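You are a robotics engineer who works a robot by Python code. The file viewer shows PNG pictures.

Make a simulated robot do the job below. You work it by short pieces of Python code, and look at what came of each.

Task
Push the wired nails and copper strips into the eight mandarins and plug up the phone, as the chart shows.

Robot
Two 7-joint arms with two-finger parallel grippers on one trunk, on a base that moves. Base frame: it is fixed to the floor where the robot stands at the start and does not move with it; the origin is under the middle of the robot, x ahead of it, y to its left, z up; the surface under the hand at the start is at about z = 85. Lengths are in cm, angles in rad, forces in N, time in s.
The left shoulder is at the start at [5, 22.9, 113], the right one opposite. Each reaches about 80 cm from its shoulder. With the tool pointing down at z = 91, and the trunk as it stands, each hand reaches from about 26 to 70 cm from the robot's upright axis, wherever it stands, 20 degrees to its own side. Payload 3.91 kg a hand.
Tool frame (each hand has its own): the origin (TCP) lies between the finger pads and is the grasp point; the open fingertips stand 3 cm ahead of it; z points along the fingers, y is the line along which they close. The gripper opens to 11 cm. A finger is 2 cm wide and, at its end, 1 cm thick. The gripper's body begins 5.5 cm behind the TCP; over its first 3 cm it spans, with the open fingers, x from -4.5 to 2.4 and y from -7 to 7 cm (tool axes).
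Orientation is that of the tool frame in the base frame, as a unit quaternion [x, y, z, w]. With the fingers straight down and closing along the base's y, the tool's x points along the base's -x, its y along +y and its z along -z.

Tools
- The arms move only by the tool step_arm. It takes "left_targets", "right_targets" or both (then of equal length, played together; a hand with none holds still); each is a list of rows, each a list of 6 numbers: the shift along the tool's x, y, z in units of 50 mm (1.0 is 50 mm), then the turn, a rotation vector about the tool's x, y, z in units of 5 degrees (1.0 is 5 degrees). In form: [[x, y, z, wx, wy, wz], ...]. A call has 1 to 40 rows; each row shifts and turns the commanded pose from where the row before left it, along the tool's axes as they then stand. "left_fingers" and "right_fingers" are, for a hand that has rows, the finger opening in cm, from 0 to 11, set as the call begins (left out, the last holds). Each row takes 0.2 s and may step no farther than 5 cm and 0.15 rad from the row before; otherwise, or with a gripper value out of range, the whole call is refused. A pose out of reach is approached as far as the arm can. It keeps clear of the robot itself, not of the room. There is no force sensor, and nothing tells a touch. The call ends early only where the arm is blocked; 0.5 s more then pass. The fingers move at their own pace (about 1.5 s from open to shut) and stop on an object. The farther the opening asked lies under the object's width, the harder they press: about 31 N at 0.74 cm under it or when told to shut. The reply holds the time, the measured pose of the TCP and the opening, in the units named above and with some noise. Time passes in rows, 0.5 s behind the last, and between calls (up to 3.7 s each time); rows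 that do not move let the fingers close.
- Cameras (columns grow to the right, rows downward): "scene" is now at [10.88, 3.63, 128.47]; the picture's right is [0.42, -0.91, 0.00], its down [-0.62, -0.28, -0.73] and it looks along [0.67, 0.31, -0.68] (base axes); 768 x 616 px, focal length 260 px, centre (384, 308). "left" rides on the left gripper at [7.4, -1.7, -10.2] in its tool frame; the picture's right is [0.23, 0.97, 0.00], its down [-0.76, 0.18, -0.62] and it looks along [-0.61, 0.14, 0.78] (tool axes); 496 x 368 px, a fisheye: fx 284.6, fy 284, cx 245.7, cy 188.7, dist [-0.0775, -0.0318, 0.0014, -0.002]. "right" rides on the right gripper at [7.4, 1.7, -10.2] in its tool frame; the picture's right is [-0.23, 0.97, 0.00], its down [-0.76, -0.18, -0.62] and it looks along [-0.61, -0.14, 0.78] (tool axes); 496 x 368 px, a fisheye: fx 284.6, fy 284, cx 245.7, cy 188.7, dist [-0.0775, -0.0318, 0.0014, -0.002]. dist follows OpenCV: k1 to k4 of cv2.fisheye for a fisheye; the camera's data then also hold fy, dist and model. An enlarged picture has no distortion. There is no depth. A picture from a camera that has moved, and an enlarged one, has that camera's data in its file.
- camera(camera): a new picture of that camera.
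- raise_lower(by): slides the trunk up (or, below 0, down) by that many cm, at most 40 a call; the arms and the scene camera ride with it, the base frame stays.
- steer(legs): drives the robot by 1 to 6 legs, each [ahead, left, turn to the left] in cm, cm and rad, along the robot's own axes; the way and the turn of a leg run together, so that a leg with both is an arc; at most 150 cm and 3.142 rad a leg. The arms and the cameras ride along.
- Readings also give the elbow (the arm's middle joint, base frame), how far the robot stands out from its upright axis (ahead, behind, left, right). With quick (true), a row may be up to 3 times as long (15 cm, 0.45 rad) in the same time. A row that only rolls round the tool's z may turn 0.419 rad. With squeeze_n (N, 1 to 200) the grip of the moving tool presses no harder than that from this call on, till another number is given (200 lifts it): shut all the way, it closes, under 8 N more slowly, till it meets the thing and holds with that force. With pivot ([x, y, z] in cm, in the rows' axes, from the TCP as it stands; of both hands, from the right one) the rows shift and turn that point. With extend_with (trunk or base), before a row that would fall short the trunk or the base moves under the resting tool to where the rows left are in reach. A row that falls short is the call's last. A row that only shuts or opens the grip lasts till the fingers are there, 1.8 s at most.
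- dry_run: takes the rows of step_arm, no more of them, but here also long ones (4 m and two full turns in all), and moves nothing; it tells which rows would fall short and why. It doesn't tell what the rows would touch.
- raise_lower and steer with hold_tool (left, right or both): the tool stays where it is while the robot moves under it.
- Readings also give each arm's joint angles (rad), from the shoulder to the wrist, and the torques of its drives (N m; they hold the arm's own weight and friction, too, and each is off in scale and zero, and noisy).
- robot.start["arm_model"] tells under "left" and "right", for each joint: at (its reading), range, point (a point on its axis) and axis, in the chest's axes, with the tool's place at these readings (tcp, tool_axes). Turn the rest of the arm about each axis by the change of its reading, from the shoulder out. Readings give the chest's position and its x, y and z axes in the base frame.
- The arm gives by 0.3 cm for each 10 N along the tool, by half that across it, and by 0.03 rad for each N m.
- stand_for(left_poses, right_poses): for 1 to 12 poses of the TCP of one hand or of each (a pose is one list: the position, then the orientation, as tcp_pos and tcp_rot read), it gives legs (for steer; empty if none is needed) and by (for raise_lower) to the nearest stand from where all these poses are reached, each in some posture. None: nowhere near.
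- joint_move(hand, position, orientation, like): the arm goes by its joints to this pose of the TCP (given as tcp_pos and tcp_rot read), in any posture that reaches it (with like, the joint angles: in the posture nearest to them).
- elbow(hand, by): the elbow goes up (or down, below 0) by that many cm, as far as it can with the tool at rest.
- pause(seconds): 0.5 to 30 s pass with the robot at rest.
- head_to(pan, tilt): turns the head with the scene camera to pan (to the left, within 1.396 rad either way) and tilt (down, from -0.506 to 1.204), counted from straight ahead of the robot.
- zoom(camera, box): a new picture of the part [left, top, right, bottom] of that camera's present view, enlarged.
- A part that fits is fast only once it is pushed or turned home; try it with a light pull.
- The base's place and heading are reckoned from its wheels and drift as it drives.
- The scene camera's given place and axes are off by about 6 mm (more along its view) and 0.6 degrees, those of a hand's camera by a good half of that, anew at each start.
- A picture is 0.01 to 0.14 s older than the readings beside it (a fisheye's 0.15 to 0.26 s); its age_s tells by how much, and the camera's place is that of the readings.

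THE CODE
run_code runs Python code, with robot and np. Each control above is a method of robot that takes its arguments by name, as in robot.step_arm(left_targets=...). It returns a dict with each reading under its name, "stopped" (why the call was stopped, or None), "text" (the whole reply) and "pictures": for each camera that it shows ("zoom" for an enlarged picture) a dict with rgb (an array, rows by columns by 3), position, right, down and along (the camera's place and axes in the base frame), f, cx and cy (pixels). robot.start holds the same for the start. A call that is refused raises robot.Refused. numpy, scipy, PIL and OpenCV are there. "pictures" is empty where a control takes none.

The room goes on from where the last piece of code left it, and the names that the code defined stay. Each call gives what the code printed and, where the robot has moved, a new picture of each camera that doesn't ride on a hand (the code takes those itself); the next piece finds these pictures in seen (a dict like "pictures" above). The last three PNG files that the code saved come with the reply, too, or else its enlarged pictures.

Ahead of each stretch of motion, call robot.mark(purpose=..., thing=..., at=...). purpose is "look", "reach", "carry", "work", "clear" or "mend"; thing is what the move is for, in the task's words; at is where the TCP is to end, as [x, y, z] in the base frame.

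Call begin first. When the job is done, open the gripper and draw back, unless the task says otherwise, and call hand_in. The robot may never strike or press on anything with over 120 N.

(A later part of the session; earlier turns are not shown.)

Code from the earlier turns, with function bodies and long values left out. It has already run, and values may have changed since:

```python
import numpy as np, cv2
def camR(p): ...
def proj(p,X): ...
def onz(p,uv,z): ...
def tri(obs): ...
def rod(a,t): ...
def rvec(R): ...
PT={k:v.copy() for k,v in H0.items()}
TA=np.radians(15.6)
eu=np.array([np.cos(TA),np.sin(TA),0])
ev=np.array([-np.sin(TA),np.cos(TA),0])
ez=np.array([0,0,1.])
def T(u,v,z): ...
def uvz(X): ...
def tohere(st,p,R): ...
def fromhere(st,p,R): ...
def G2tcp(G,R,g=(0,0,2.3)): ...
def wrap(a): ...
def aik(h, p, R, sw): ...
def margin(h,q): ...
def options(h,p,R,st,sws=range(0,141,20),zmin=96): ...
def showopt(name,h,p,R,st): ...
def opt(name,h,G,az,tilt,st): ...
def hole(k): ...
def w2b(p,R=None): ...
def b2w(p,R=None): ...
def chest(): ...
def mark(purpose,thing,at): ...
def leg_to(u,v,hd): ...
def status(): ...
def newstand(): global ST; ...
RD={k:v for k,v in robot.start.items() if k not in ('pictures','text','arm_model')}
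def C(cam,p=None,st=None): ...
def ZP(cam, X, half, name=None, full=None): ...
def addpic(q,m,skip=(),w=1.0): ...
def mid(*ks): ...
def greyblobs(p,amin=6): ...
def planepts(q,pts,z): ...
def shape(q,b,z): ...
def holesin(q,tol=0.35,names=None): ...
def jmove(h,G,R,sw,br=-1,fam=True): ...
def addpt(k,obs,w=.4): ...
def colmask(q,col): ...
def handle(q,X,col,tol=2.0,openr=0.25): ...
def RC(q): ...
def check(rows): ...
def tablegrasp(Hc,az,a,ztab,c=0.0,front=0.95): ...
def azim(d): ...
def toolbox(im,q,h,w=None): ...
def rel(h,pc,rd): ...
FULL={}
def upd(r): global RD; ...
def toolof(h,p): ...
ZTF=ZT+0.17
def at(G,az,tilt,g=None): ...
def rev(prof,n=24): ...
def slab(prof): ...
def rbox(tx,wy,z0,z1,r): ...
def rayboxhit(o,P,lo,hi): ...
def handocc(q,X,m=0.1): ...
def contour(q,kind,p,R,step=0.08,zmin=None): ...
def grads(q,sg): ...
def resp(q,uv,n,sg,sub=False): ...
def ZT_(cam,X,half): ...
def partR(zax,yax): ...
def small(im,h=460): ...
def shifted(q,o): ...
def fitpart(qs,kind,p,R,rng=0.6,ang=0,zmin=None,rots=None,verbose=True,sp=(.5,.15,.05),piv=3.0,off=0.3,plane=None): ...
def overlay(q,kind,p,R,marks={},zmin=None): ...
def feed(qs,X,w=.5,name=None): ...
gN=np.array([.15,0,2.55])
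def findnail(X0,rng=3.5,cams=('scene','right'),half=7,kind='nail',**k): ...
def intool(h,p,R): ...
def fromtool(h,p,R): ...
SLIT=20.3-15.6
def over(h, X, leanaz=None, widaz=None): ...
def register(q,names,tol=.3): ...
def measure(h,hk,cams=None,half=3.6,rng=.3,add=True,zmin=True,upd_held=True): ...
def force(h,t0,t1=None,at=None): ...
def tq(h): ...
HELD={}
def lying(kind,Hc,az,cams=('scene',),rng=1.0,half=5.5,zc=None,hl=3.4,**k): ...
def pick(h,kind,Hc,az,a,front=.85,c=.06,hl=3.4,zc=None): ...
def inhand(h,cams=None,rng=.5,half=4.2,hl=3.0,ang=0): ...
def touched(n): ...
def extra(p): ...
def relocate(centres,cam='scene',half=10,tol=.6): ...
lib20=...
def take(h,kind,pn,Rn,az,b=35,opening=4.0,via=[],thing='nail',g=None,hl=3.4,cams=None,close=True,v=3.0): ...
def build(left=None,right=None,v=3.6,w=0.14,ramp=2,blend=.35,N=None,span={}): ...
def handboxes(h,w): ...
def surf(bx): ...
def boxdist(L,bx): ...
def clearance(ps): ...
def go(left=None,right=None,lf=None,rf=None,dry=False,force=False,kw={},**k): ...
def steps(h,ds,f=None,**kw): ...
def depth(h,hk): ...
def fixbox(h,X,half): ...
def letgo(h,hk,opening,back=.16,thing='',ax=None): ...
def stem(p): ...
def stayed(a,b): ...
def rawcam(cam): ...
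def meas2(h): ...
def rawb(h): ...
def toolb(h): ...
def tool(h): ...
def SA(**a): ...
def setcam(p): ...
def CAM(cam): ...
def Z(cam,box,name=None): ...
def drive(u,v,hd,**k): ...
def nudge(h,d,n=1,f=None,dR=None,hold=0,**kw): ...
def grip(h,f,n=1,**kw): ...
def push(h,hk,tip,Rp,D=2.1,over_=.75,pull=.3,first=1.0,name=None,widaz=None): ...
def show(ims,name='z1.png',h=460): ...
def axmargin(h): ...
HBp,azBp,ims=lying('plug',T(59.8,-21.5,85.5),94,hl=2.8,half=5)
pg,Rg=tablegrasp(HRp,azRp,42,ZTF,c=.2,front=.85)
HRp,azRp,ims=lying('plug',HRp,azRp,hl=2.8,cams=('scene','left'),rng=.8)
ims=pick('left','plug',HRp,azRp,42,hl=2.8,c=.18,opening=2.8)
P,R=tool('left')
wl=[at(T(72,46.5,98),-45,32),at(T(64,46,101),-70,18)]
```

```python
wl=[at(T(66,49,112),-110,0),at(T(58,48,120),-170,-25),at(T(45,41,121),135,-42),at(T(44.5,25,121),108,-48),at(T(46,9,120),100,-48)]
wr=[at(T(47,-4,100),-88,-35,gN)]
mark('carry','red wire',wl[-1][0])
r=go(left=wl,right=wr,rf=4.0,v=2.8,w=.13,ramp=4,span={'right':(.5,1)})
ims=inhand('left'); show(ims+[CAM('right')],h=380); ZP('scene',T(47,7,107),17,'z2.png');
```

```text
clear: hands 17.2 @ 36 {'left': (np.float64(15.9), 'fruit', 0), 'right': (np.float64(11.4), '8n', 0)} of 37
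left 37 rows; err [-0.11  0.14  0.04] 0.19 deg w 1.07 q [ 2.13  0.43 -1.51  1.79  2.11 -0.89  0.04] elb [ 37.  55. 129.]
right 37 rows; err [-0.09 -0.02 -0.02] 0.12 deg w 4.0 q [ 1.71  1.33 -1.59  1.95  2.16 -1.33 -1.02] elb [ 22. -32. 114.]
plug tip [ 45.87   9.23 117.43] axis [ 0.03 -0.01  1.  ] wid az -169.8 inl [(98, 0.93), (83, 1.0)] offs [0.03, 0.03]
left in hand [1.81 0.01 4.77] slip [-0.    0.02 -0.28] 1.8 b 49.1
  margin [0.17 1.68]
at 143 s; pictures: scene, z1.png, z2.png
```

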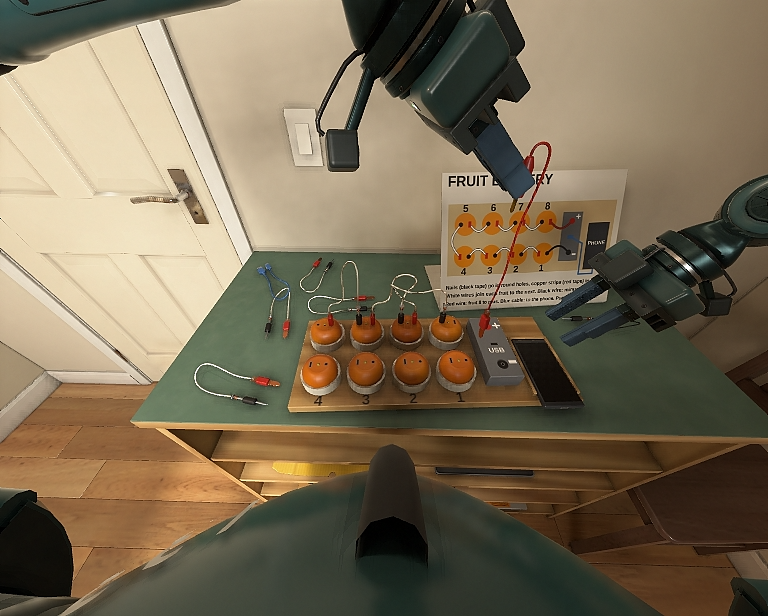

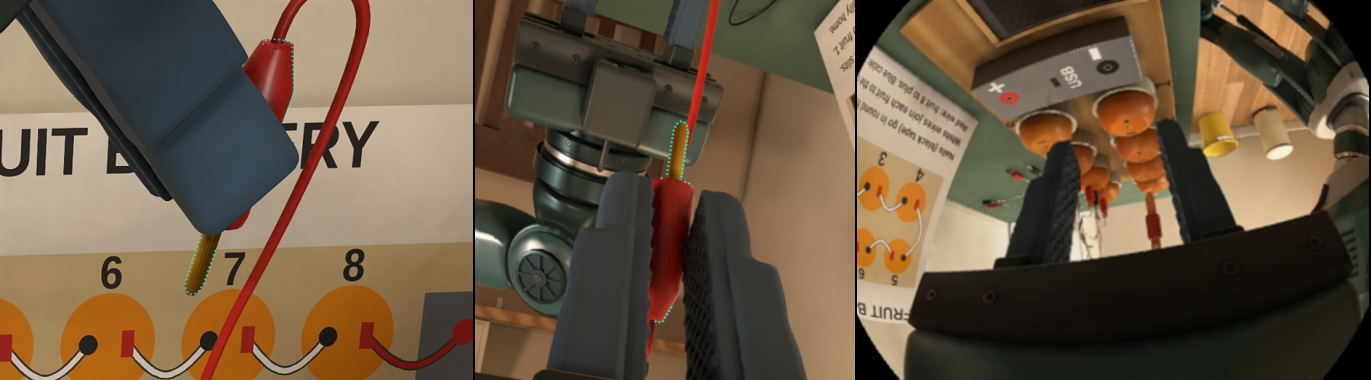

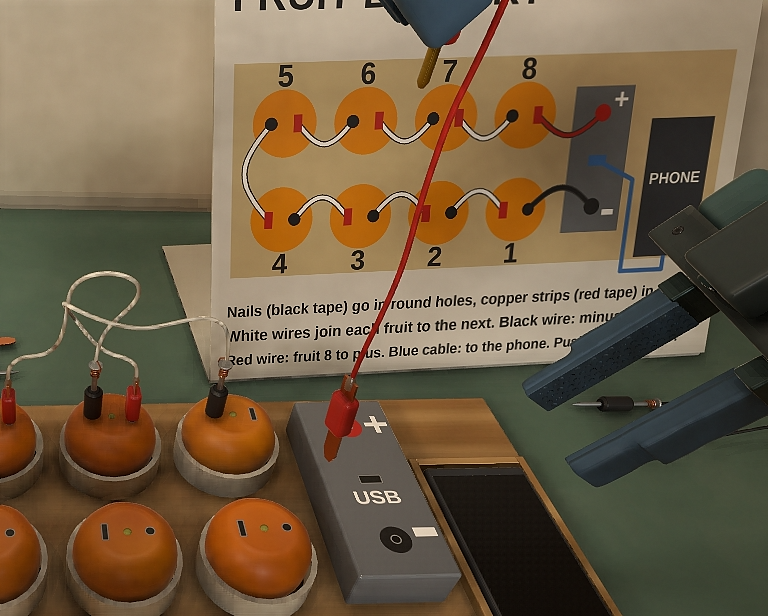

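```python
FULL.clear()
X0=tri([(C(CAM('scene')),(484,323)),(C(CAM('right')),((1154-857)*368/380,228*368/380))])[0]; print(uvz(X0))
qs=[ZT_('scene',X0,5),ZT_('right',X0,4.2)]
ps,Rs=fitpart(qs,'strip',X0-ez*3.4,partR(ez,eu),rng=.8,rots=[ez*np.radians(a) for a in range(-90,90,15)],off=.2,sp=(.5,.15,.3))
show([overlay(q,'strip',ps,Rs) for q in qs],h=500)
```

```text
[ 45.49   7.88 101.8 ]
strip tip [45.93  7.4  97.96] axis [0.01 0.06 1.  ] wid az 24.5 inl [(208, 0.94), (210, 0.91)] offs [0.07, 0.06]
at 143 s; pictures: z1.png
```

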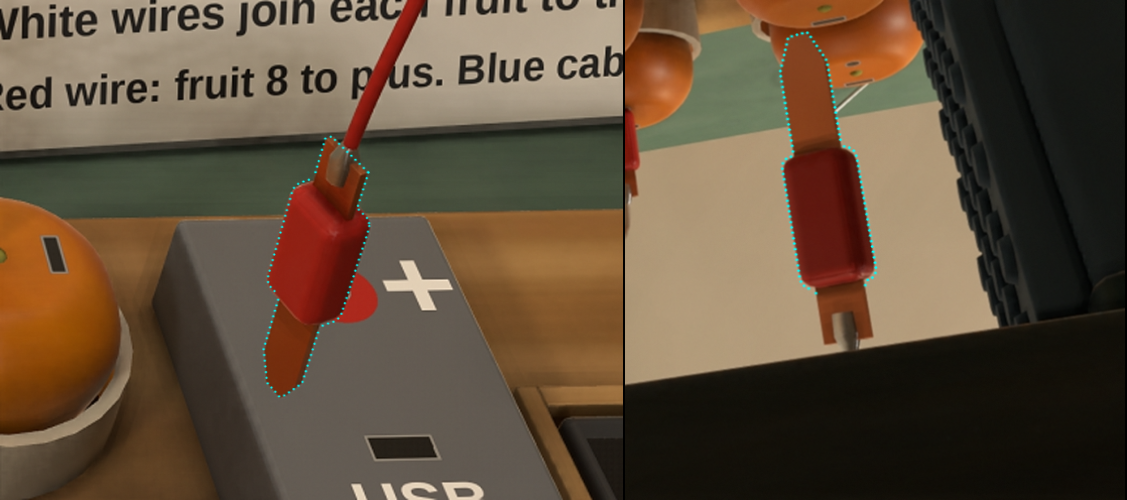

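```python
lib20=lib20.replace("tg=at(Hn,az,-b,g); back=-TR(az,0)[:,0]","""back=-TR(az,0)[:,0]; ax=Rn[:,2]; l=-back
    if kind in ('strip','usba','usbc'): l=max([Rn[:,0],-Rn[:,0],Rn[:,1],-Rn[:,1]],key=lambda c:c@l)
    else: ax=ez+(ax-ez)*.5; ax/=np.linalg.norm(ax); l=l-ax*(l@ax); l/=np.linalg.norm(l)
    tb=np.radians(b); z_=-ax*np.cos(tb)-l*np.sin(tb); x_=l*np.cos(tb)-ax*np.sin(tb); R_=np.stack([x_,np.cross(z_,x_),z_],1); tg=(Hn-R_@g,R_); back=-l""")
open('lib20.py','w').write(lib20); exec(lib20)
ims=take('right','strip',ps,Rs,-65,thing='copper strip of the red wire',opening=3.6); show(ims,h=400); print(HELD['right'])
```

```text
clear: hands 6.4 @ 6 {'left': (np.float64(24.4), '8n', 0), 'right': (np.float64(7.7), '8n', 5)} of 7
right 7 rows; err [0.08 0.01 0.04] 0.2 deg w 3.56 q [ 1.74  0.92 -1.57  1.88  2.2  -1.4  -1.04] elb [ 33. -26. 117.]
strip tip [45.97  7.07 97.93] axis [-0.01  0.08  1.  ] wid az 24.8 inl [(171, 0.96), (254, 0.91)] offs [0.05, 0.04]
off [ 0.21  0.18 -0.03]
  asked [ 0.07 -0.15 -0.07] got [ 0.05 -0.14 -0.12] w 1.15
strip tip [46.11  7.15 97.92] axis [-0.    0.07  1.  ] wid az 24.2 inl [(94, 0.95), (121, 0.91)] offs [0.05, 0.05]
right in hand [2.19 0.01 5.24] slip [-0.01  0.01  0.02] 1.0 b 35.9
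  margin [0.31 1.48]
('strip', array([2.19, 0.01, 5.24]), array([[ 0.81, -0.  , -0.59],
       [ 0.  , -1.  ,  0.  ],
       [-0.59, -0.  , -0.81]]))
at 146 s; pictures: scene, z1.png
```

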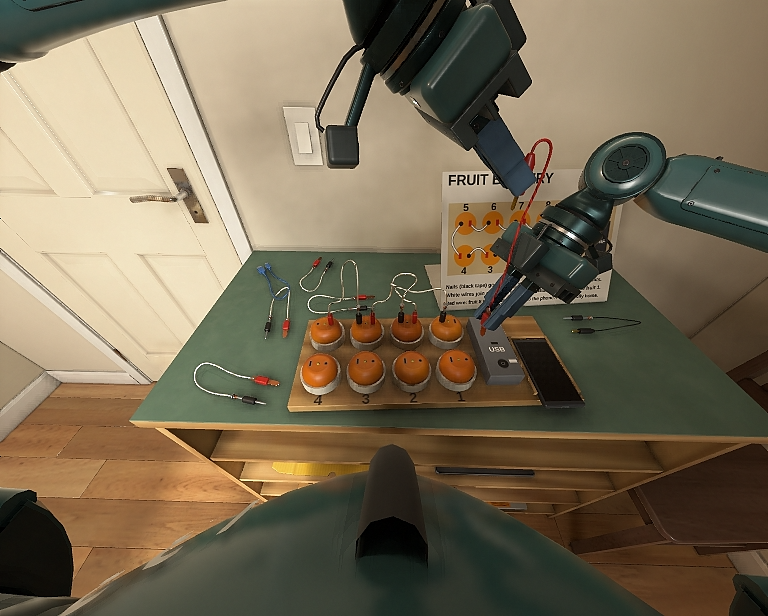

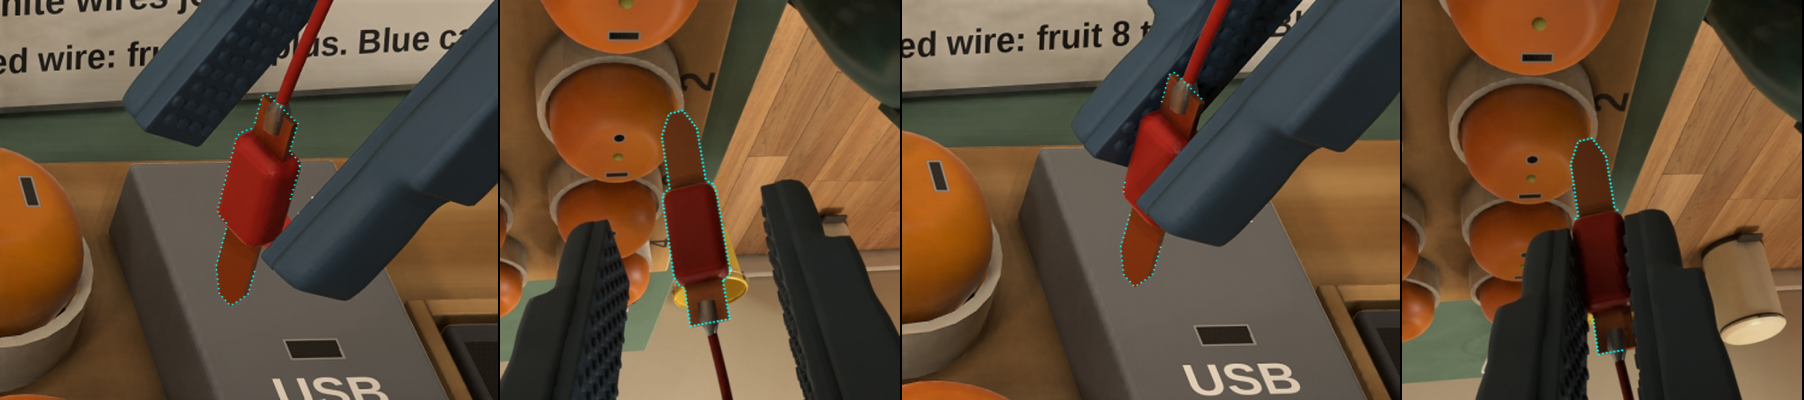

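```python
def refresh(names,half=4,cam='scene'):
    out={}
    for k in names:
        q=ZP(cam,PT[k],half); m=holesin(q,.4,[k])
        if k in m:
            X=onz(q,m[k]['uv'],PT[k][2]); print(k,'moved',uvz(X-PT[k]),'ang',round(m[k]['ang']-15.6,1)); out[k]=(X,m[k]['ang']-15.6)
        else: print(k,'not seen')
    return out
o=refresh(['8s']); PT['8s'],sl=o['8s']
tr_=over('right',PT['8s']+ez*.7,widaz=sl); tl_=over('left',T(47,11,103.3),leanaz=105)
mark('carry','copper strip of the red wire into fruit 8',tr_[0])
r=go(right=[(tr_[0]+ez*3-eu*1.5,tr_[1]),tr_],left=[(tl_[0]+ez*8+ev*1.5-eu*1,tl_[1]),tl_],v=2.4,ramp=3)
ps,Rs,i1=measure('right','8s',half=3,add=False)
show(i1,h=420)
```

```text
8s moved [ 0.11 -0.    0.  ] ang 3.7
clear: hands 6.0 @ 9 {'left': (np.float64(11.2), '8n', 9), 'right': (np.float64(1.0), '8n', 8)} of 10
left 10 rows; err [ 0.04 -0.02  0.03] 0.33 deg w 1.07 q [ 2.08  0.48 -1.85  2.08  1.6  -0.52  0.43] elb [ 38.  56. 127.]
right 10 rows; err [-0.06  0.09  0.  ] 0.14 deg w 1.15 q [ 1.62  0.86 -1.64  1.69  2.09 -1.12 -0.93] elb [ 34. -25. 114.]
strip tip [55.07  8.67 92.08] axis [0.   0.02 1.  ] wid az 4.2 inl [(56, 1.0), (123, 0.73)] offs [0.02, 0.02]
right 8s tip-hole [-0.19  0.07  0.77] tilt [0.2 0.9] slip [-0.01  0.12 -0.07] 1.1 [('scene', ['8s'], [-0.01, 0.0]), ('right', ['8s'], [-0.15, 0.01])]
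at 148 s; pictures: scene, z1.png
```

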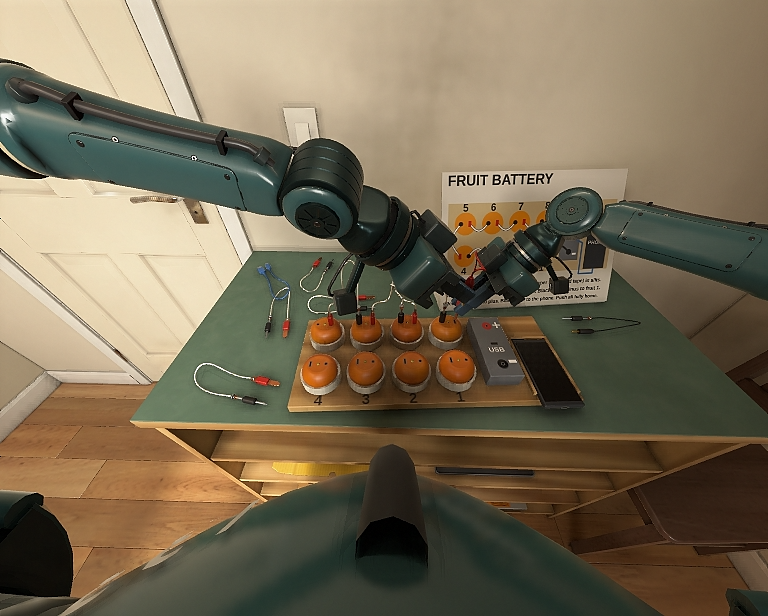

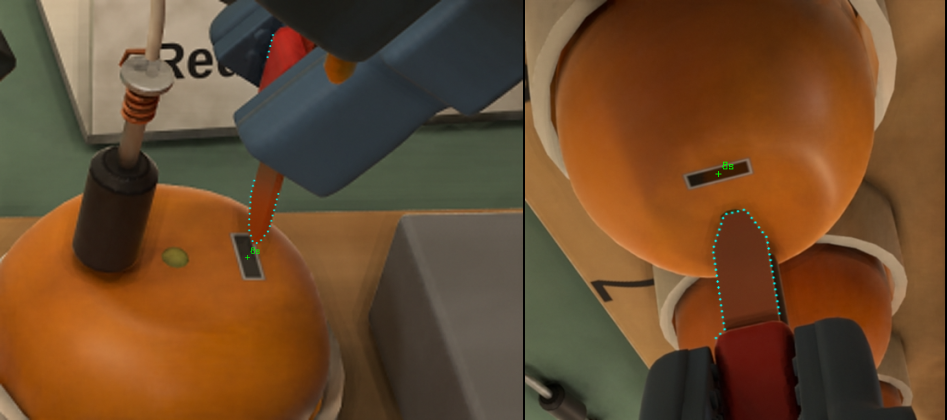

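```python
ims=push('right','8s',ps,Rs,name='push copper strip of the red wire into fruit 8'); show(ims,h=360)
```

```text
right 8s by arm [ 0.02 -0.04 -1.07] F [-0.09 -0.79 -0.11] turned [0. 0. 0.]
  asked [ 0.    0.   -1.85] got [-0.04 -0.08 -1.  ] w 1.15
   right 8s by arm [ 0.03 -0.15 -2.15] F [  1.95   1.63 -14.46]
  asked [0.   0.   1.05] got [-0.05  0.09  0.49] w 1.15
   right 8s by arm [-0.04 -0.1  -1.67] F [-1.11 -0.55  2.25]
no stem
at 152 s; pictures: scene, z1.png
```

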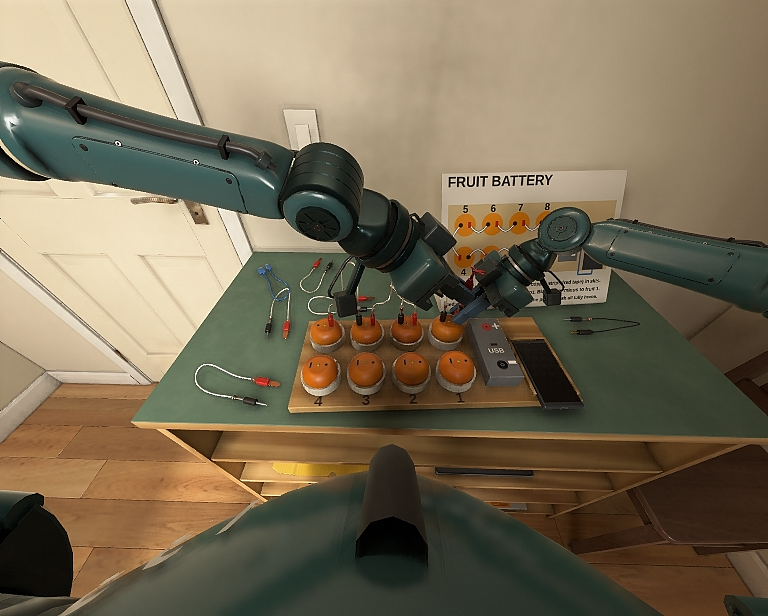

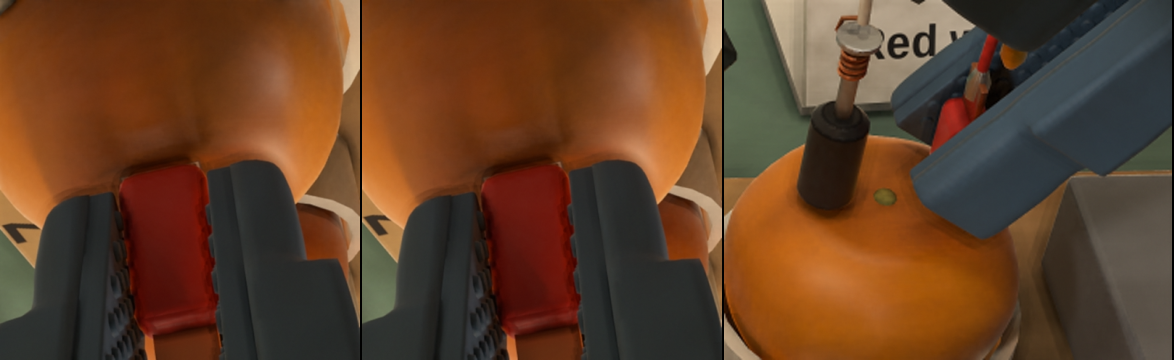

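```python
P,R=letgo('right','8s',2.6,back=.32,thing='copper strip in fruit 8')
tl_=over('left',PT['plus']+ez*.7,leanaz=172)
wr=[(P-R[:,2]*5,R),at(T(55.5,-10,98.5),-87,-35,gN)]
wl=[over('left',T(51,3.5,97),leanaz=160),(tl_[0]+ez*2,tl_[1]),tl_]
mark('carry','red plug into plus',tl_[0])
r=go(left=wl,right=wr,v=2.8,ramp=2,span={'right':(0,.55),'left':(.25,1)})
pp,Rp,i1=measure('left','plus',cams=('scene','left','right'),half=3.5,add=False,rng=.4)
show(i1,h=460)
```

```text
asked [ 0.    0.   -0.32] got [ 0.11  0.02 -0.44] w 1.15
right grip 2.58
clear: hands 6.3 @ 18 {'left': (np.float64(3.7), 'fruit', 18), 'right': (np.float64(0.5), '8s', 0)} of 19
left 19 rows; err [ 0.08 -0.    0.02] 0.25 deg w 1.07 q [ 1.75 -0.33 -1.91  1.44  0.92 -1.38  1.84] elb [ 41.  32. 118.]
right 19 rows; err [-0.03 -0.04  0.01] 0.12 deg w 2.58 q [ 1.66  1.15 -1.59  1.47  2.19 -1.46 -1.31] elb [ 27. -30. 114.]
plug tip [56.    1.91 90.61] axis [-0.02 -0.01  1.  ] wid az -95.9 inl [0, (84, 0.83), (147, 0.7)] offs [0.0, 0.0, 0.0]
left plus tip-hole [0.15 0.03 0.73] tilt [-1.  -0.4] slip [-0.04  0.03  0.04] 0.9 [('scene', [], None), ('left', [], None), ('right', ['plus'], [-0.03, 0.01])]
at 158 s; pictures: scene, z1.png
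```

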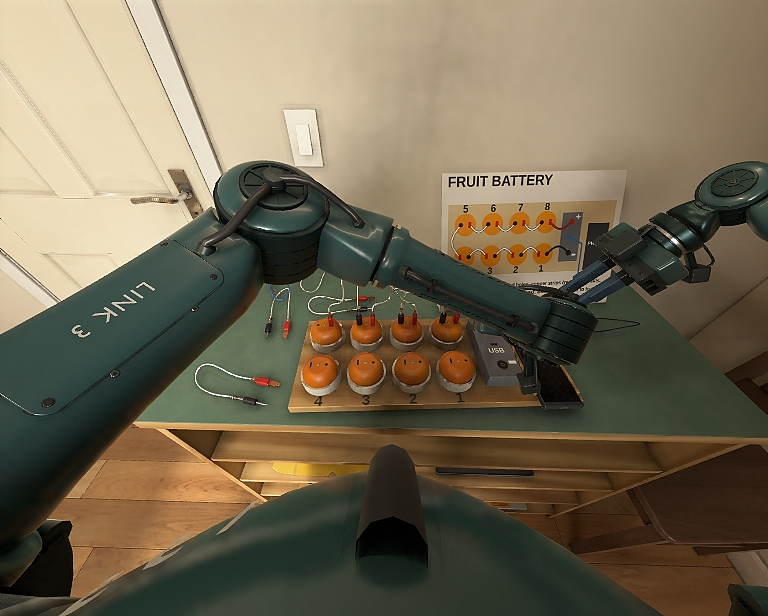

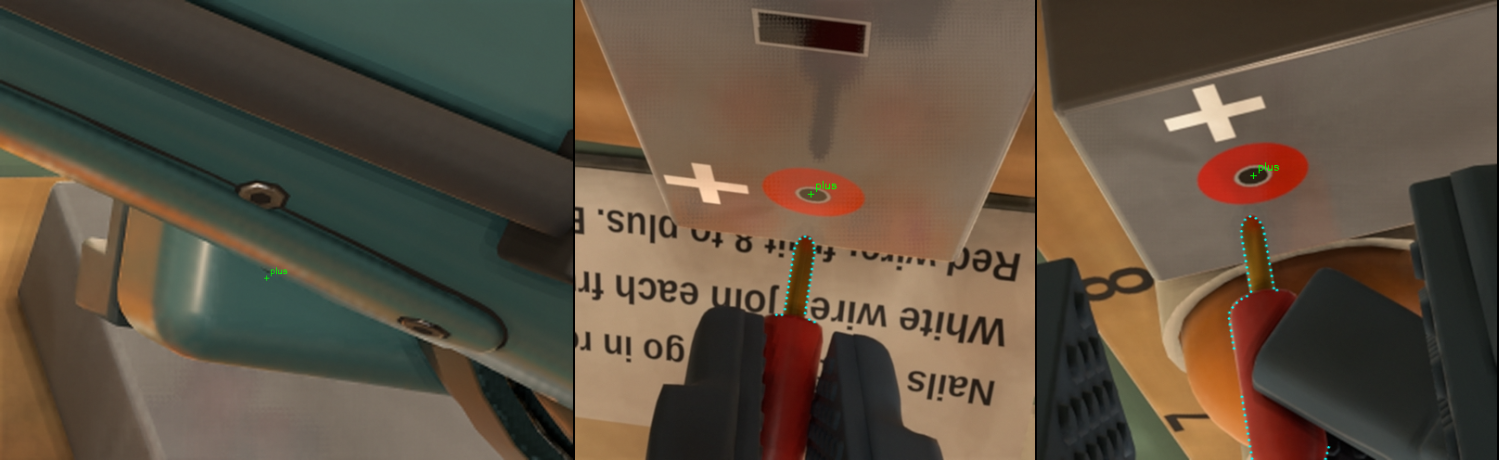

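```python
pp2=pp-ev*.035
ims=push('left','plus',pp2,Rp,D=1.55,first=.7,pull=None,name='push red plug into plus')
show(ims[:1]+[ZP('right',PT['plus']+ez*.8,2.5)],h=460)
```

```text
left plus by arm [ 0.03  0.03 -0.66] F [-0.69 -1.67 -1.68] turned [-0.4  1.   0. ]
  asked [ 0.   0.  -1.6] got [-0.07  0.1  -1.06] w 1.07
   left plus by arm [ 0.07  0.09 -1.62] F [ -0.25  -3.86 -13.39]
at 161 s; pictures: scene, z1.png
```

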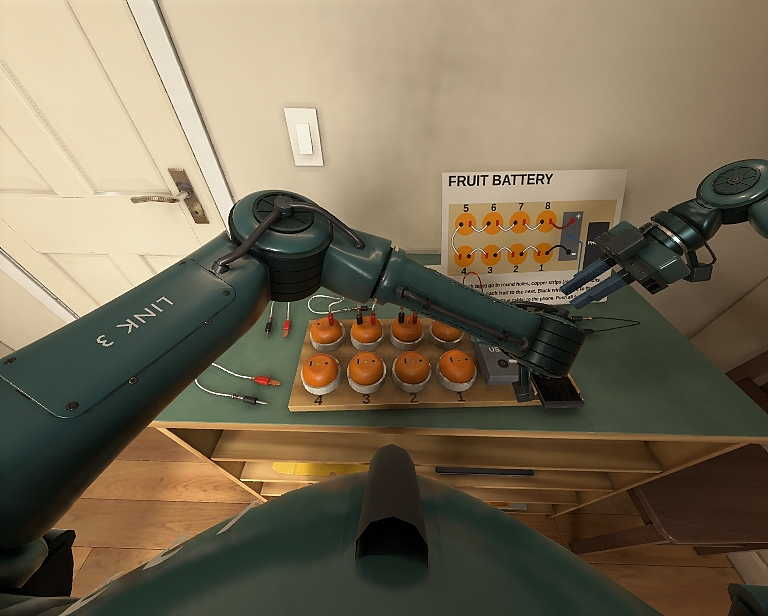

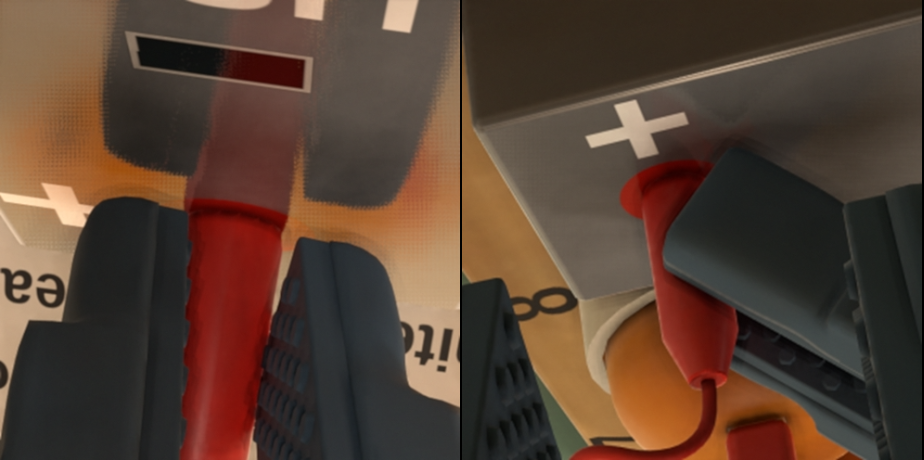

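```python
tp=tq('left'); bx=fixbox('right',PT['plus']+ez*.8,2.0); a=Z('right',bx)
steps('left',[ez*.45,ez*.45]); depth('left','plus'); print('F change',force('left',tp)); b=Z('right',bx)
show([a,b,ZP('left',PT['plus']+ez*.3,2)],h=400)
```

```text
asked [0.  0.  0.9] got [ 0.11 -0.07  0.14] w 1.07
   left plus by arm [ 0.1   0.04 -1.52] F change [-2.33  1.88 15.61]
at 161 s; pictures: scene, z1.png
```

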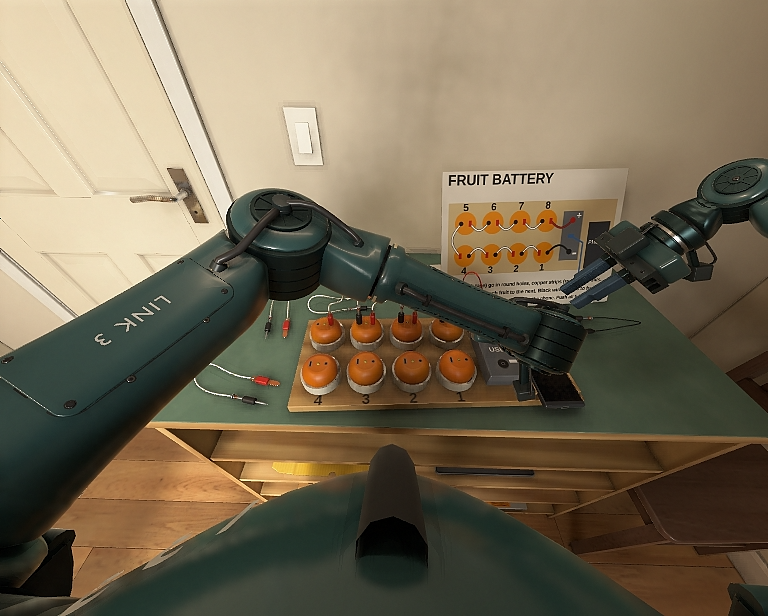

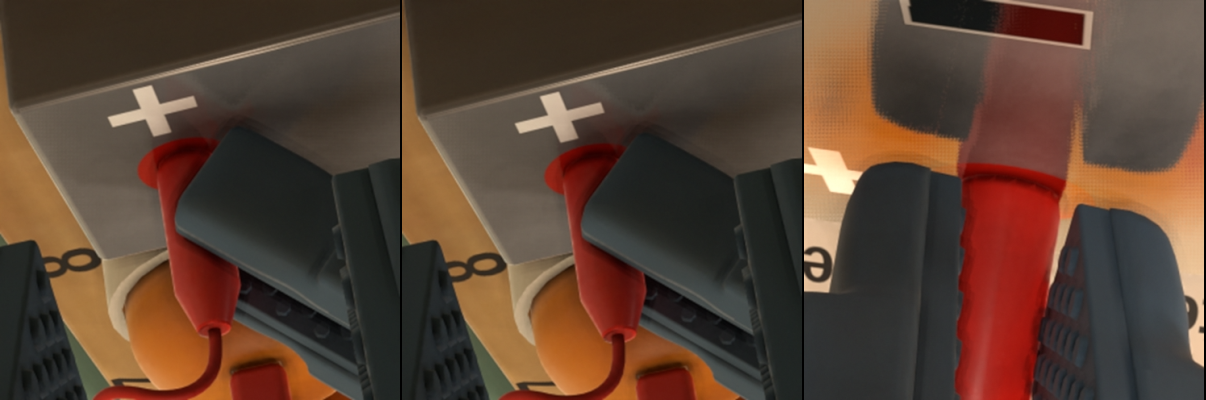

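```python
P,R=letgo('left','plus',2.4,back=.15,thing='red plug in plus')
pg,Rg=tablegrasp(HBp,azBp,35,ZTF,c=.2,front=.7)
wl=[(P-R[:,2]*3.5+ez*1,R),at(T(47,7,102),150,-40,gN),at(T(44.5,17,102),112,-35,gN)]
wr=[at(T(56,-14,97),-150,-12),at(T(58,-18,93),140,18),(pg+ez*2.3,Rg)]
mark('reach','plug of the black wire',pg)
r=go(left=wl,right=wr,rf=2.8,v=3.2)
if r is not None:
    HBp,azBp,ims=lying('plug',HBp,azBp,hl=2.8,cams=('scene','right'),rng=.6); print(uvz(HBp),azBp); show(ims)
```

```text
asked [ 0.    0.   -0.15] got [ 0.01 -0.    0.  ] w 1.07
left grip 2.46
clear: hands 6.2 @ 0 {'left': (np.float64(0.6), 'plus', 0), 'right': (np.float64(2.4), 'table', 25)} of 26
left 26 rows; err [ 0.04 -0.04 -0.05] 0.25 deg w 2.46 q [ 1.8   0.57 -1.56  2.17  1.53 -1.02  0.49] elb [ 39.  58. 119.]
right 26 rows; err [0.04 0.01 0.02] 0.14 deg w 2.76 q [ 1.5   0.96 -1.73  0.78  2.29 -1.56  1.26] elb [ 32. -27. 112.]
plug tip [ 59.45 -18.41  85.52] axis [ 0.07 -1.    0.01] wid az -176.3 inl [(220, 0.79), (227, 0.97)] offs [0.08, 0.09]
[ 59.63 -21.2   85.55] 93.73787621459732
at 168 s; pictures: scene, z1.png
```

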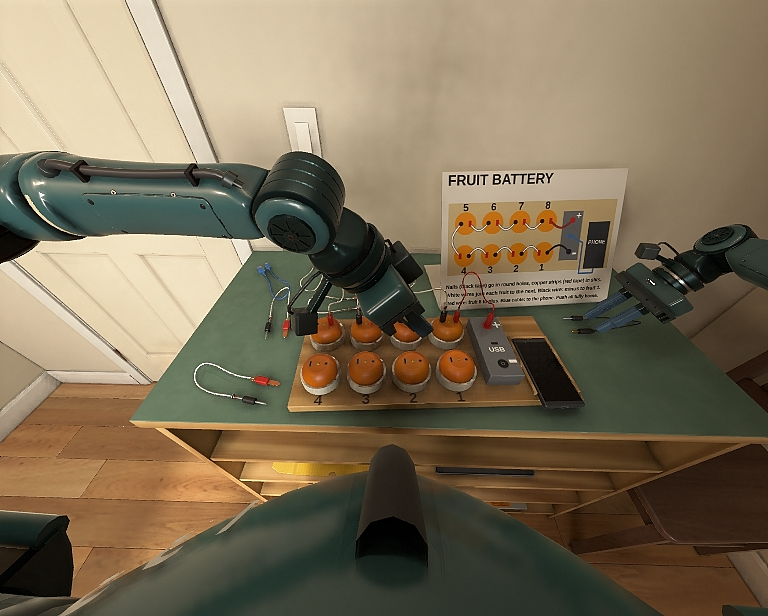

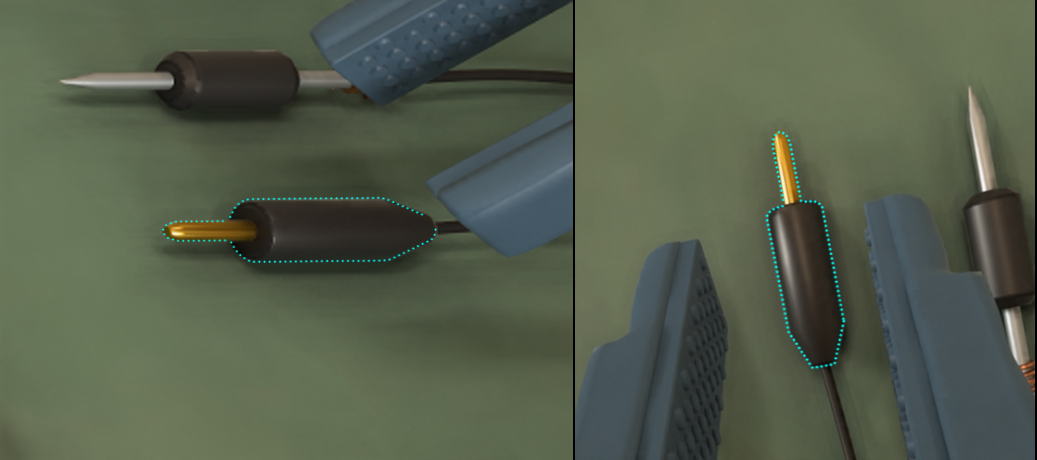

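```python
ims=pick('right','plug',HBp,azBp,35,hl=2.8,c=.24,front=.7,opening=2.8)
P,R=tool('right')
if 0.9<RD['right_grip_width']<1.25:
    wr=[(P+ez*6-eu*.5,R),at(T(57,-21,103),120,15),at(T(51,-17,115),175,-10),at(T(45.5,-6,120.5),-125,-35),at(T(45,5,119.5),-88,-55)]
    mark('carry','black wire',wr[-1][0])
    r=go(right=wr,v=3,ramp=4)
    ims+=inhand('right')
show(ims,h=360)
```

```text
clear: hands 38.5 @ 4 {'left': (np.float64(9.1), '7n', 0), 'right': (np.float64(0.2), 'table', 4)} of 5
right 5 rows; err [0.01 0.02 0.  ] 0.13 deg w 2.76 q [ 1.45  0.94 -1.76  0.76  2.32 -1.51  1.23] elb [ 32. -26. 111.]
F [-0.13  0.22  0.54]
right grip 1.06
corner over table 0.24 margin [0.47 2.11]
clear: hands 14.5 @ 30 {'left': (np.float64(9.1), '7n', 0), 'right': (np.float64(0.5), 'table', 0)} of 31
right 31 rows; err [-0.14 -0.21  0.02] 0.39 deg w 1.05 q [ 1.95  1.2  -1.39  1.87  2.57 -1.33 -0.77] elb [ 25. -30. 118.]
plug tip [ 44.91   4.53 116.54] axis [-0.01  0.01  1.  ] wid az 2.3 inl [(211, 0.87), (102, 0.89)] offs [0.03, 0.02]
right in hand [ 2.41 -0.01  4.59] slip [ 0.12 -0.01 -0.18] 0.5 b 55.5
  margin [0.46 2.11]
at 178 s; pictures: scene, z1.png
```

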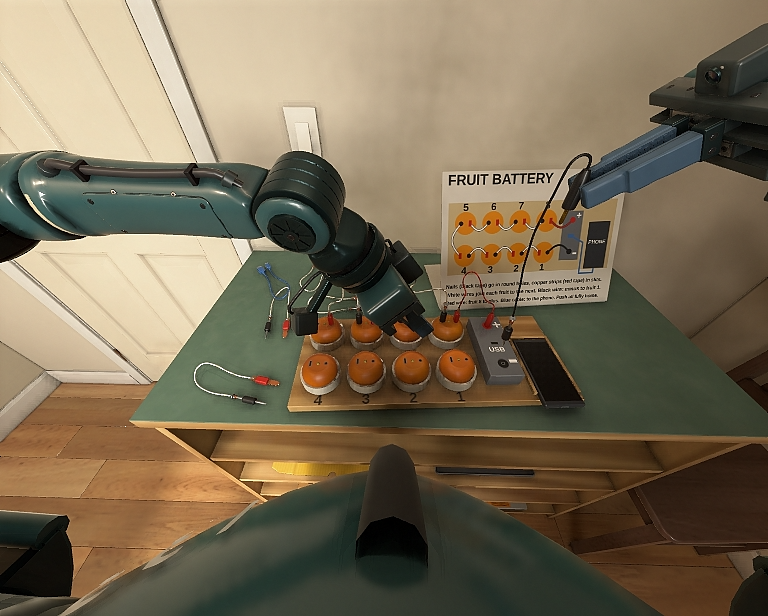

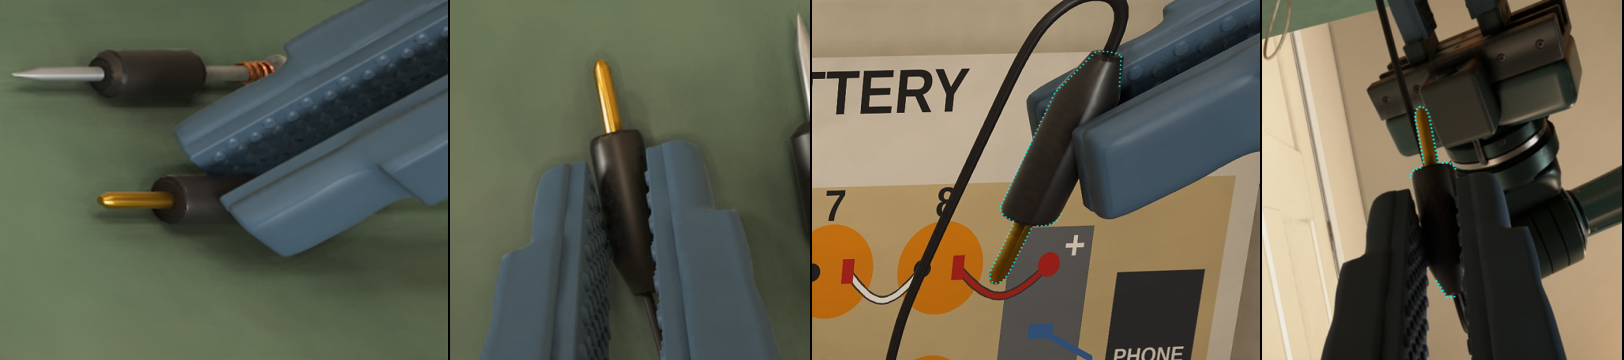

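```python
FULL.clear(); X0=onz(C(CAM('scene')),(508,333),100); print(uvz(X0))
pn,Rn,qs=findnail(X0-ez*3.4,rng=3,cams=('scene','left'))
i0=[overlay(q,'nail',pn,Rn) for q in qs]; show(i0,h=420)
```

```text
[ 44.93   4.16 100.  ]
nail tip [45.08  5.75 95.77] axis [-0.02  0.02  1.  ] wid az -0.0 inl [(251, 0.88), (40, 0.82)] offs [0.04, 0.07]
at 180 s; pictures: z1.png
```

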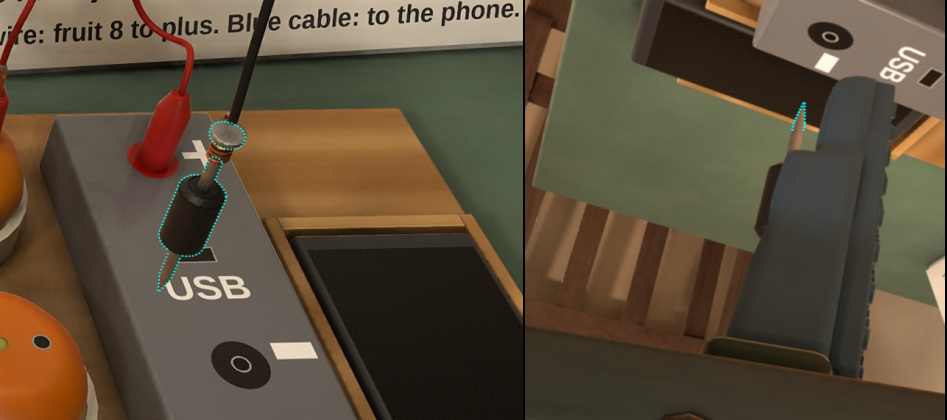

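```python
ims=take('left','nail',pn,Rn,100,thing='nail of the black wire'); show(ims,h=360)
if 'left' in HELD:
    tl_=over('left',PT['1n']+ez*.7,leanaz=100); tr_=over('right',PT['minus']+ez*.7,leanaz=-88)
    mark('carry','nail into fruit 1, black plug into minus',tl_[0])
    r=go(left=[(tl_[0]+ez*2.5,tl_[1]),tl_],right=[(tr_[0]+ez*12-ev*1,tr_[1]),(tr_[0]+ez*1.5,tr_[1]),tr_],v=2.8,ramp=3,span={'left':(.1,.75)})
    if r is not None:
        pn,Rn,i1=measure('left','1n',half=3,add=False); pp,Rp,i2=measure('right','minus',half=3,add=False); show(i1+i2,'z2.png',h=420)
```

```text
clear: hands 8.0 @ 5 {'left': (np.float64(6.9), 'fruit', 3), 'right': (np.float64(24.6), '8s', 0)} of 6
left 6 rows; err [ 0.04  0.01 -0.02] 0.32 deg w 4.04 q [ 1.71  0.22 -1.59  1.87  1.51 -0.95  0.31] elb [ 43.  48. 117.]
nail tip [45.06  5.98 96.05] axis [-0.01 -0.    1.  ] wid az -1.3 inl [(23, 0.61), (288, 0.93)] offs [0.03, 0.02]
off [-0.07 -0.01 -0.32]
  asked [-0.02  0.11  0.25] got [-0.    0.13  0.25] w 1.05
nail tip [45.09  6.42 95.94] axis [-0.   -0.03  1.  ] wid az -1.1 inl [(41, 0.73), (148, 0.95)] offs [0.02, 0.02]
left in hand [2.52 0.04 5.12] slip [ 0.42  0.06 -0.16] 2.0 b 37.5
  margin [0.41 1.63]
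clear: hands 4.4 @ 10 {'left': (np.float64(3.2), 'fruit', 9), 'right': (np.float64(5.7), 'fruit', 12)} of 13
left 13 rows; err [-0.07  0.07 -0.  ] 0.15 deg w 1.05 q [ 1.62  0.29 -1.64  1.9   1.42 -0.88  0.28] elb [ 43.  50. 115.]
right 13 rows; err [-0.1   0.07  0.01] 0.12 deg w 1.05 q [ 1.46  1.32 -1.68  1.91  2.45 -1.   -1.41] elb [ 22. -32. 112.]
nail tip [46.09  8.02 91.88] axis [ 0. -0.  1.] wid az -0.6 inl [(47, 0.74), (149, 0.66)] offs [0.0, 0.0]
left 1n tip-hole [-0.23  0.11  0.57] tilt [ 0.2 -0.3] slip [ 0.11 -0.15  0.06] 0.2 [('scene', ['1n'], [0.01, -0.0]), ('left', ['1n', '1s'], [0.13, 0.23])]
plug tip [46.75  1.33 90.57] axis [ 0.01 -0.    1.  ] wid az 2.8 inl [(144, 0.94), (102, 0.83)] offs [0.02, 0.02]
right minus tip-hole [-0.11  0.23  0.67] tilt [ 0.6 -0.2] slip [-0.06  0.01  0.15] 0.8 [('scene', ['minus'], [-0.0, 0.07]), ('right', [], None)]
at 186 s; pictures: scene, z1.png, z2.png
```

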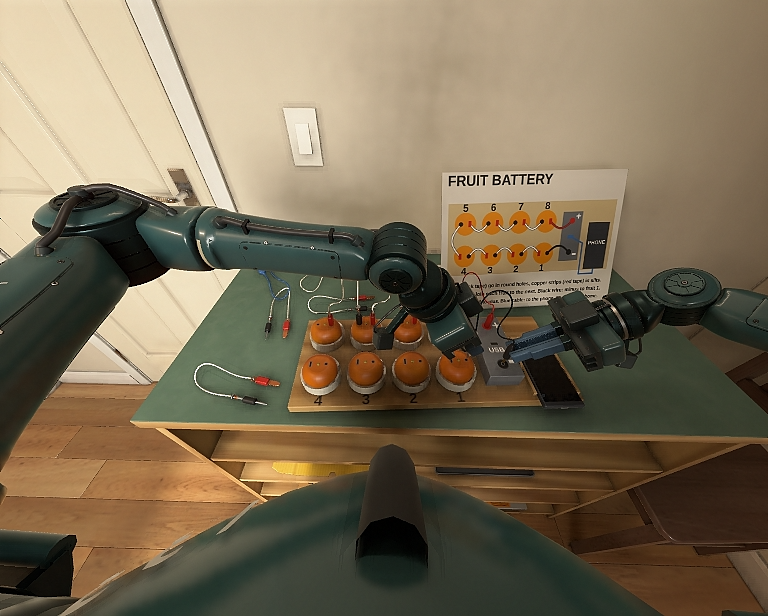

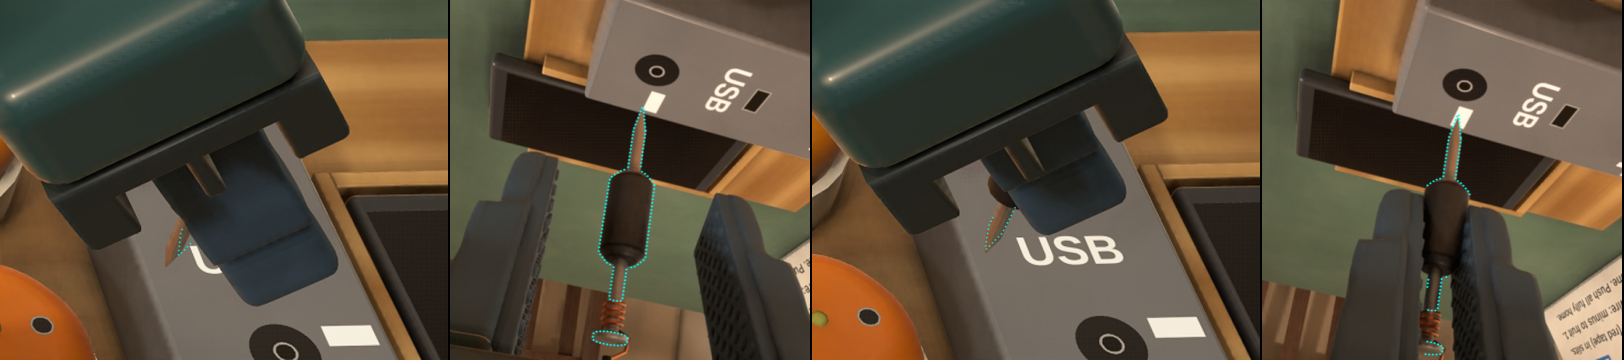

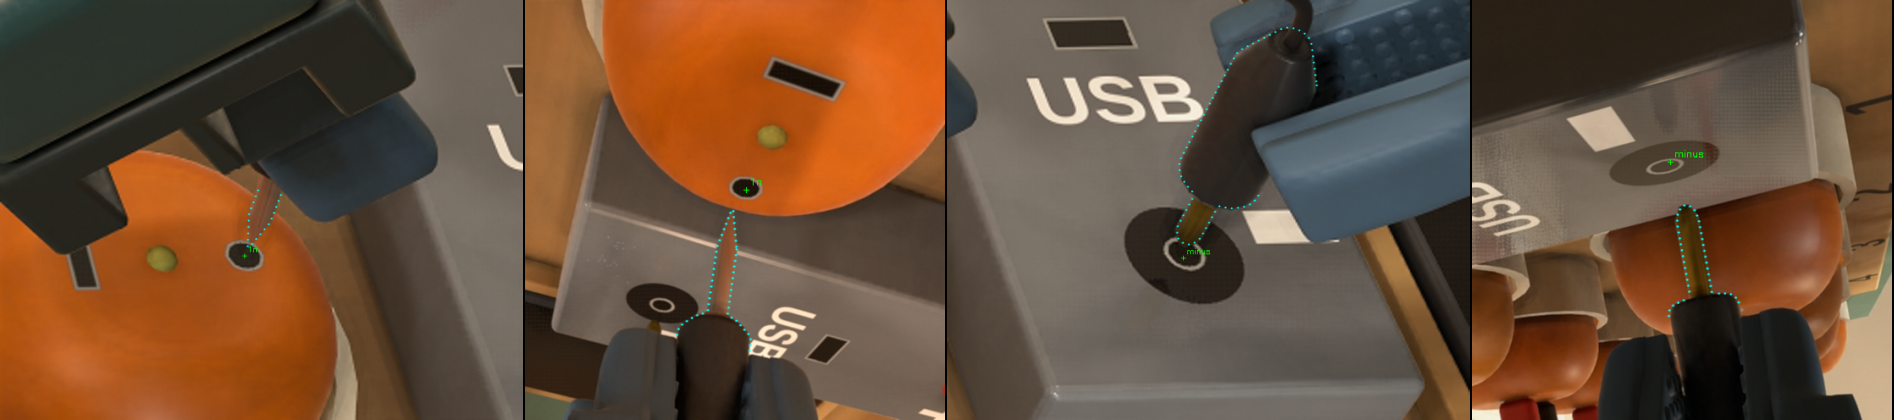

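```python
lib26=r'''
ANG={}
def markshape(k):
    def circ(r,n): t=np.linspace(0,2*np.pi,n,endpoint=False); return np.c_[r*np.cos(t),r*np.sin(t),0*t],np.c_[-np.sin(t),np.cos(t),0*t]
    def rect(a,b):
        P=[];Tn=[]
        for s in (-1,1):
            for x in np.linspace(-a/2+.04,a/2-.04,12): P.append([x,s*b/2,0]); Tn.append([1,0,0])
            for y in np.linspace(-b/2+.04,b/2-.04,6): P.append([s*a/2,y,0]); Tn.append([0,1,0])
        return np.array(P),np.array(Tn,float)
    if k in('plus','minus'): S=[circ(.2,20),circ(.265,20),circ(.8,48)]
    elif k=='usb': S=[rect(.5,1.25),rect(.6,1.35)]
    elif k[1]=='n': S=[circ(.195,24),circ(.25,24)]
    else: S=[rect(1.02,.3),rect(1.12,.4)]
    Rz=rod(ez,TA+np.radians(ANG.get(k,SLIT))); return np.concatenate([s[0] for s in S])@Rz.T+PT[k],np.concatenate([s[1] for s in S])@Rz.T
def regone(q,k,tol=.35):
    X,Tn=markshape(k); vis=~handocc(q,X,0.05); uv=proj(q,X); h,w=q['rgb'].shape[:2]; vis&=(uv[:,0]>0)&(uv[:,0]<w)&(uv[:,1]>0)&(uv[:,1]<h)
    if vis.mean()<.5: return None,0
    X,Tn,uv=X[vis],Tn[vis],uv[vis]; t=proj(q,X+Tn*.01)-uv; t/=np.linalg.norm(t,axis=1)[:,None]; n=np.c_[t[:,1],-t[:,0]]
    s=q['f']/((PT[k]-q['position'])@camR(q)[:,2]); o=np.zeros(2)
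    for R_,st,sub in ((tol*s,1.,False),(1.5,.25,True)):
        g=np.arange(-R_,R_+.01,st); D=np.stack(np.meshgrid(g,g,indexing='ij'),-1).reshape(-1,2)+o
        sc=np.tanh(resp(q,uv[None]+D[:,None],n[None],1.2,sub)/14).mean(1); i=sc.argmax(); o=D[i]
    return o,sc[i]
def register(q,names,tol=.35):
    o,sc=regone(q,names[0],tol)
    if o is None or sc<.3: return q,{'none':round(float(sc),2)},None
    return shifted(q,o),{names[0]:round(float(sc),2)},o
def measure(h,hk,cams=None,half=3.0,rng=.3,zmin=True,upd_held=True,add=False):
    k,pt,Rt=HELD[h]; p,R=fromtool(h,pt,Rt); cams=cams or ('scene',h); qs=[]; info=[]
    for c in cams:
        q=ZT_(c,PT[hk]+ez*1.2,half*(1.25 if c=='scene' else 1)); q2,m,o=register(q,[hk])
        s=q['f']/((PT[hk]-q['position'])@camR(q)[:,2]); info.append((c,m,None if o is None else (o/s).round(2).tolist()))
        if o is not None or c==h: qs.append(q2)
    p,R=fitpart(qs,k,p,R,rng=rng,off=.12,zmin=PT[hk][2]+.03 if zmin else None,sp=(.3,.06,.04))
    a,b=intool(h,p,R); print(h,hk,'tip-hole',uvz(p-PT[hk]),'tilt',np.degrees(uvz(R[:,2])[:2]).round(1),'slip',(a-pt).round(2),round(np.degrees(np.linalg.norm(rvec(b@Rt.T))),1),info)
    if upd_held: HELD[h]=(k,a,b)
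    ims=[]
    for q in qs:
        im=overlay(q,k,p,R,{},zmin=PT[hk][2]+.03); X,_=markshape(hk)
        for u in proj(q,X[len(X)//2::2]): cv2.circle(im,(int((u[0]-.5)*16),int((u[1]-.5)*16)),12,(0,255,0),-1,cv2.LINE_AA,4)
        ims.append(im)
    return p,R,ims
'''
open('lib26.py','w').write(lib26); exec(lib26)
pn,Rn,i1=measure('left','1n'); pp,Rp,i2=measure('right','minus'); show(i1+i2,'z2.png',h=440)
```

```text
nail tip [46.11  7.97 91.86] axis [ 0.   -0.01  1.  ] wid az -0.5 inl [(50, 0.72), (149, 0.66)] offs [0.01, 0.01]
left 1n tip-hole [-0.22  0.06  0.56] tilt [ 0.2 -0.4] slip [-0.03  0.01  0.04] 0.2 [('scene', {'1n': 0.62}, [-0.03, -0.02]), ('left', {'1n': 0.9}, [0.13, 0.2])]
plug tip [46.68  1.48 90.53] axis [ 0.02 -0.01  1.  ] wid az 2.8 inl [(147, 0.95), (105, 0.79)] offs [0.04, 0.04]
right minus tip-hole [-0.19  0.37  0.63] tilt [ 1.2 -0.7] slip [-0.05  0.07  0.14] 0.7 [('scene', {'minus': 0.34}, [0.13, 0.08]), ('right', {'minus': 0.42}, [-0.13, 0.09])]
at 186 s; pictures: z2.png
```

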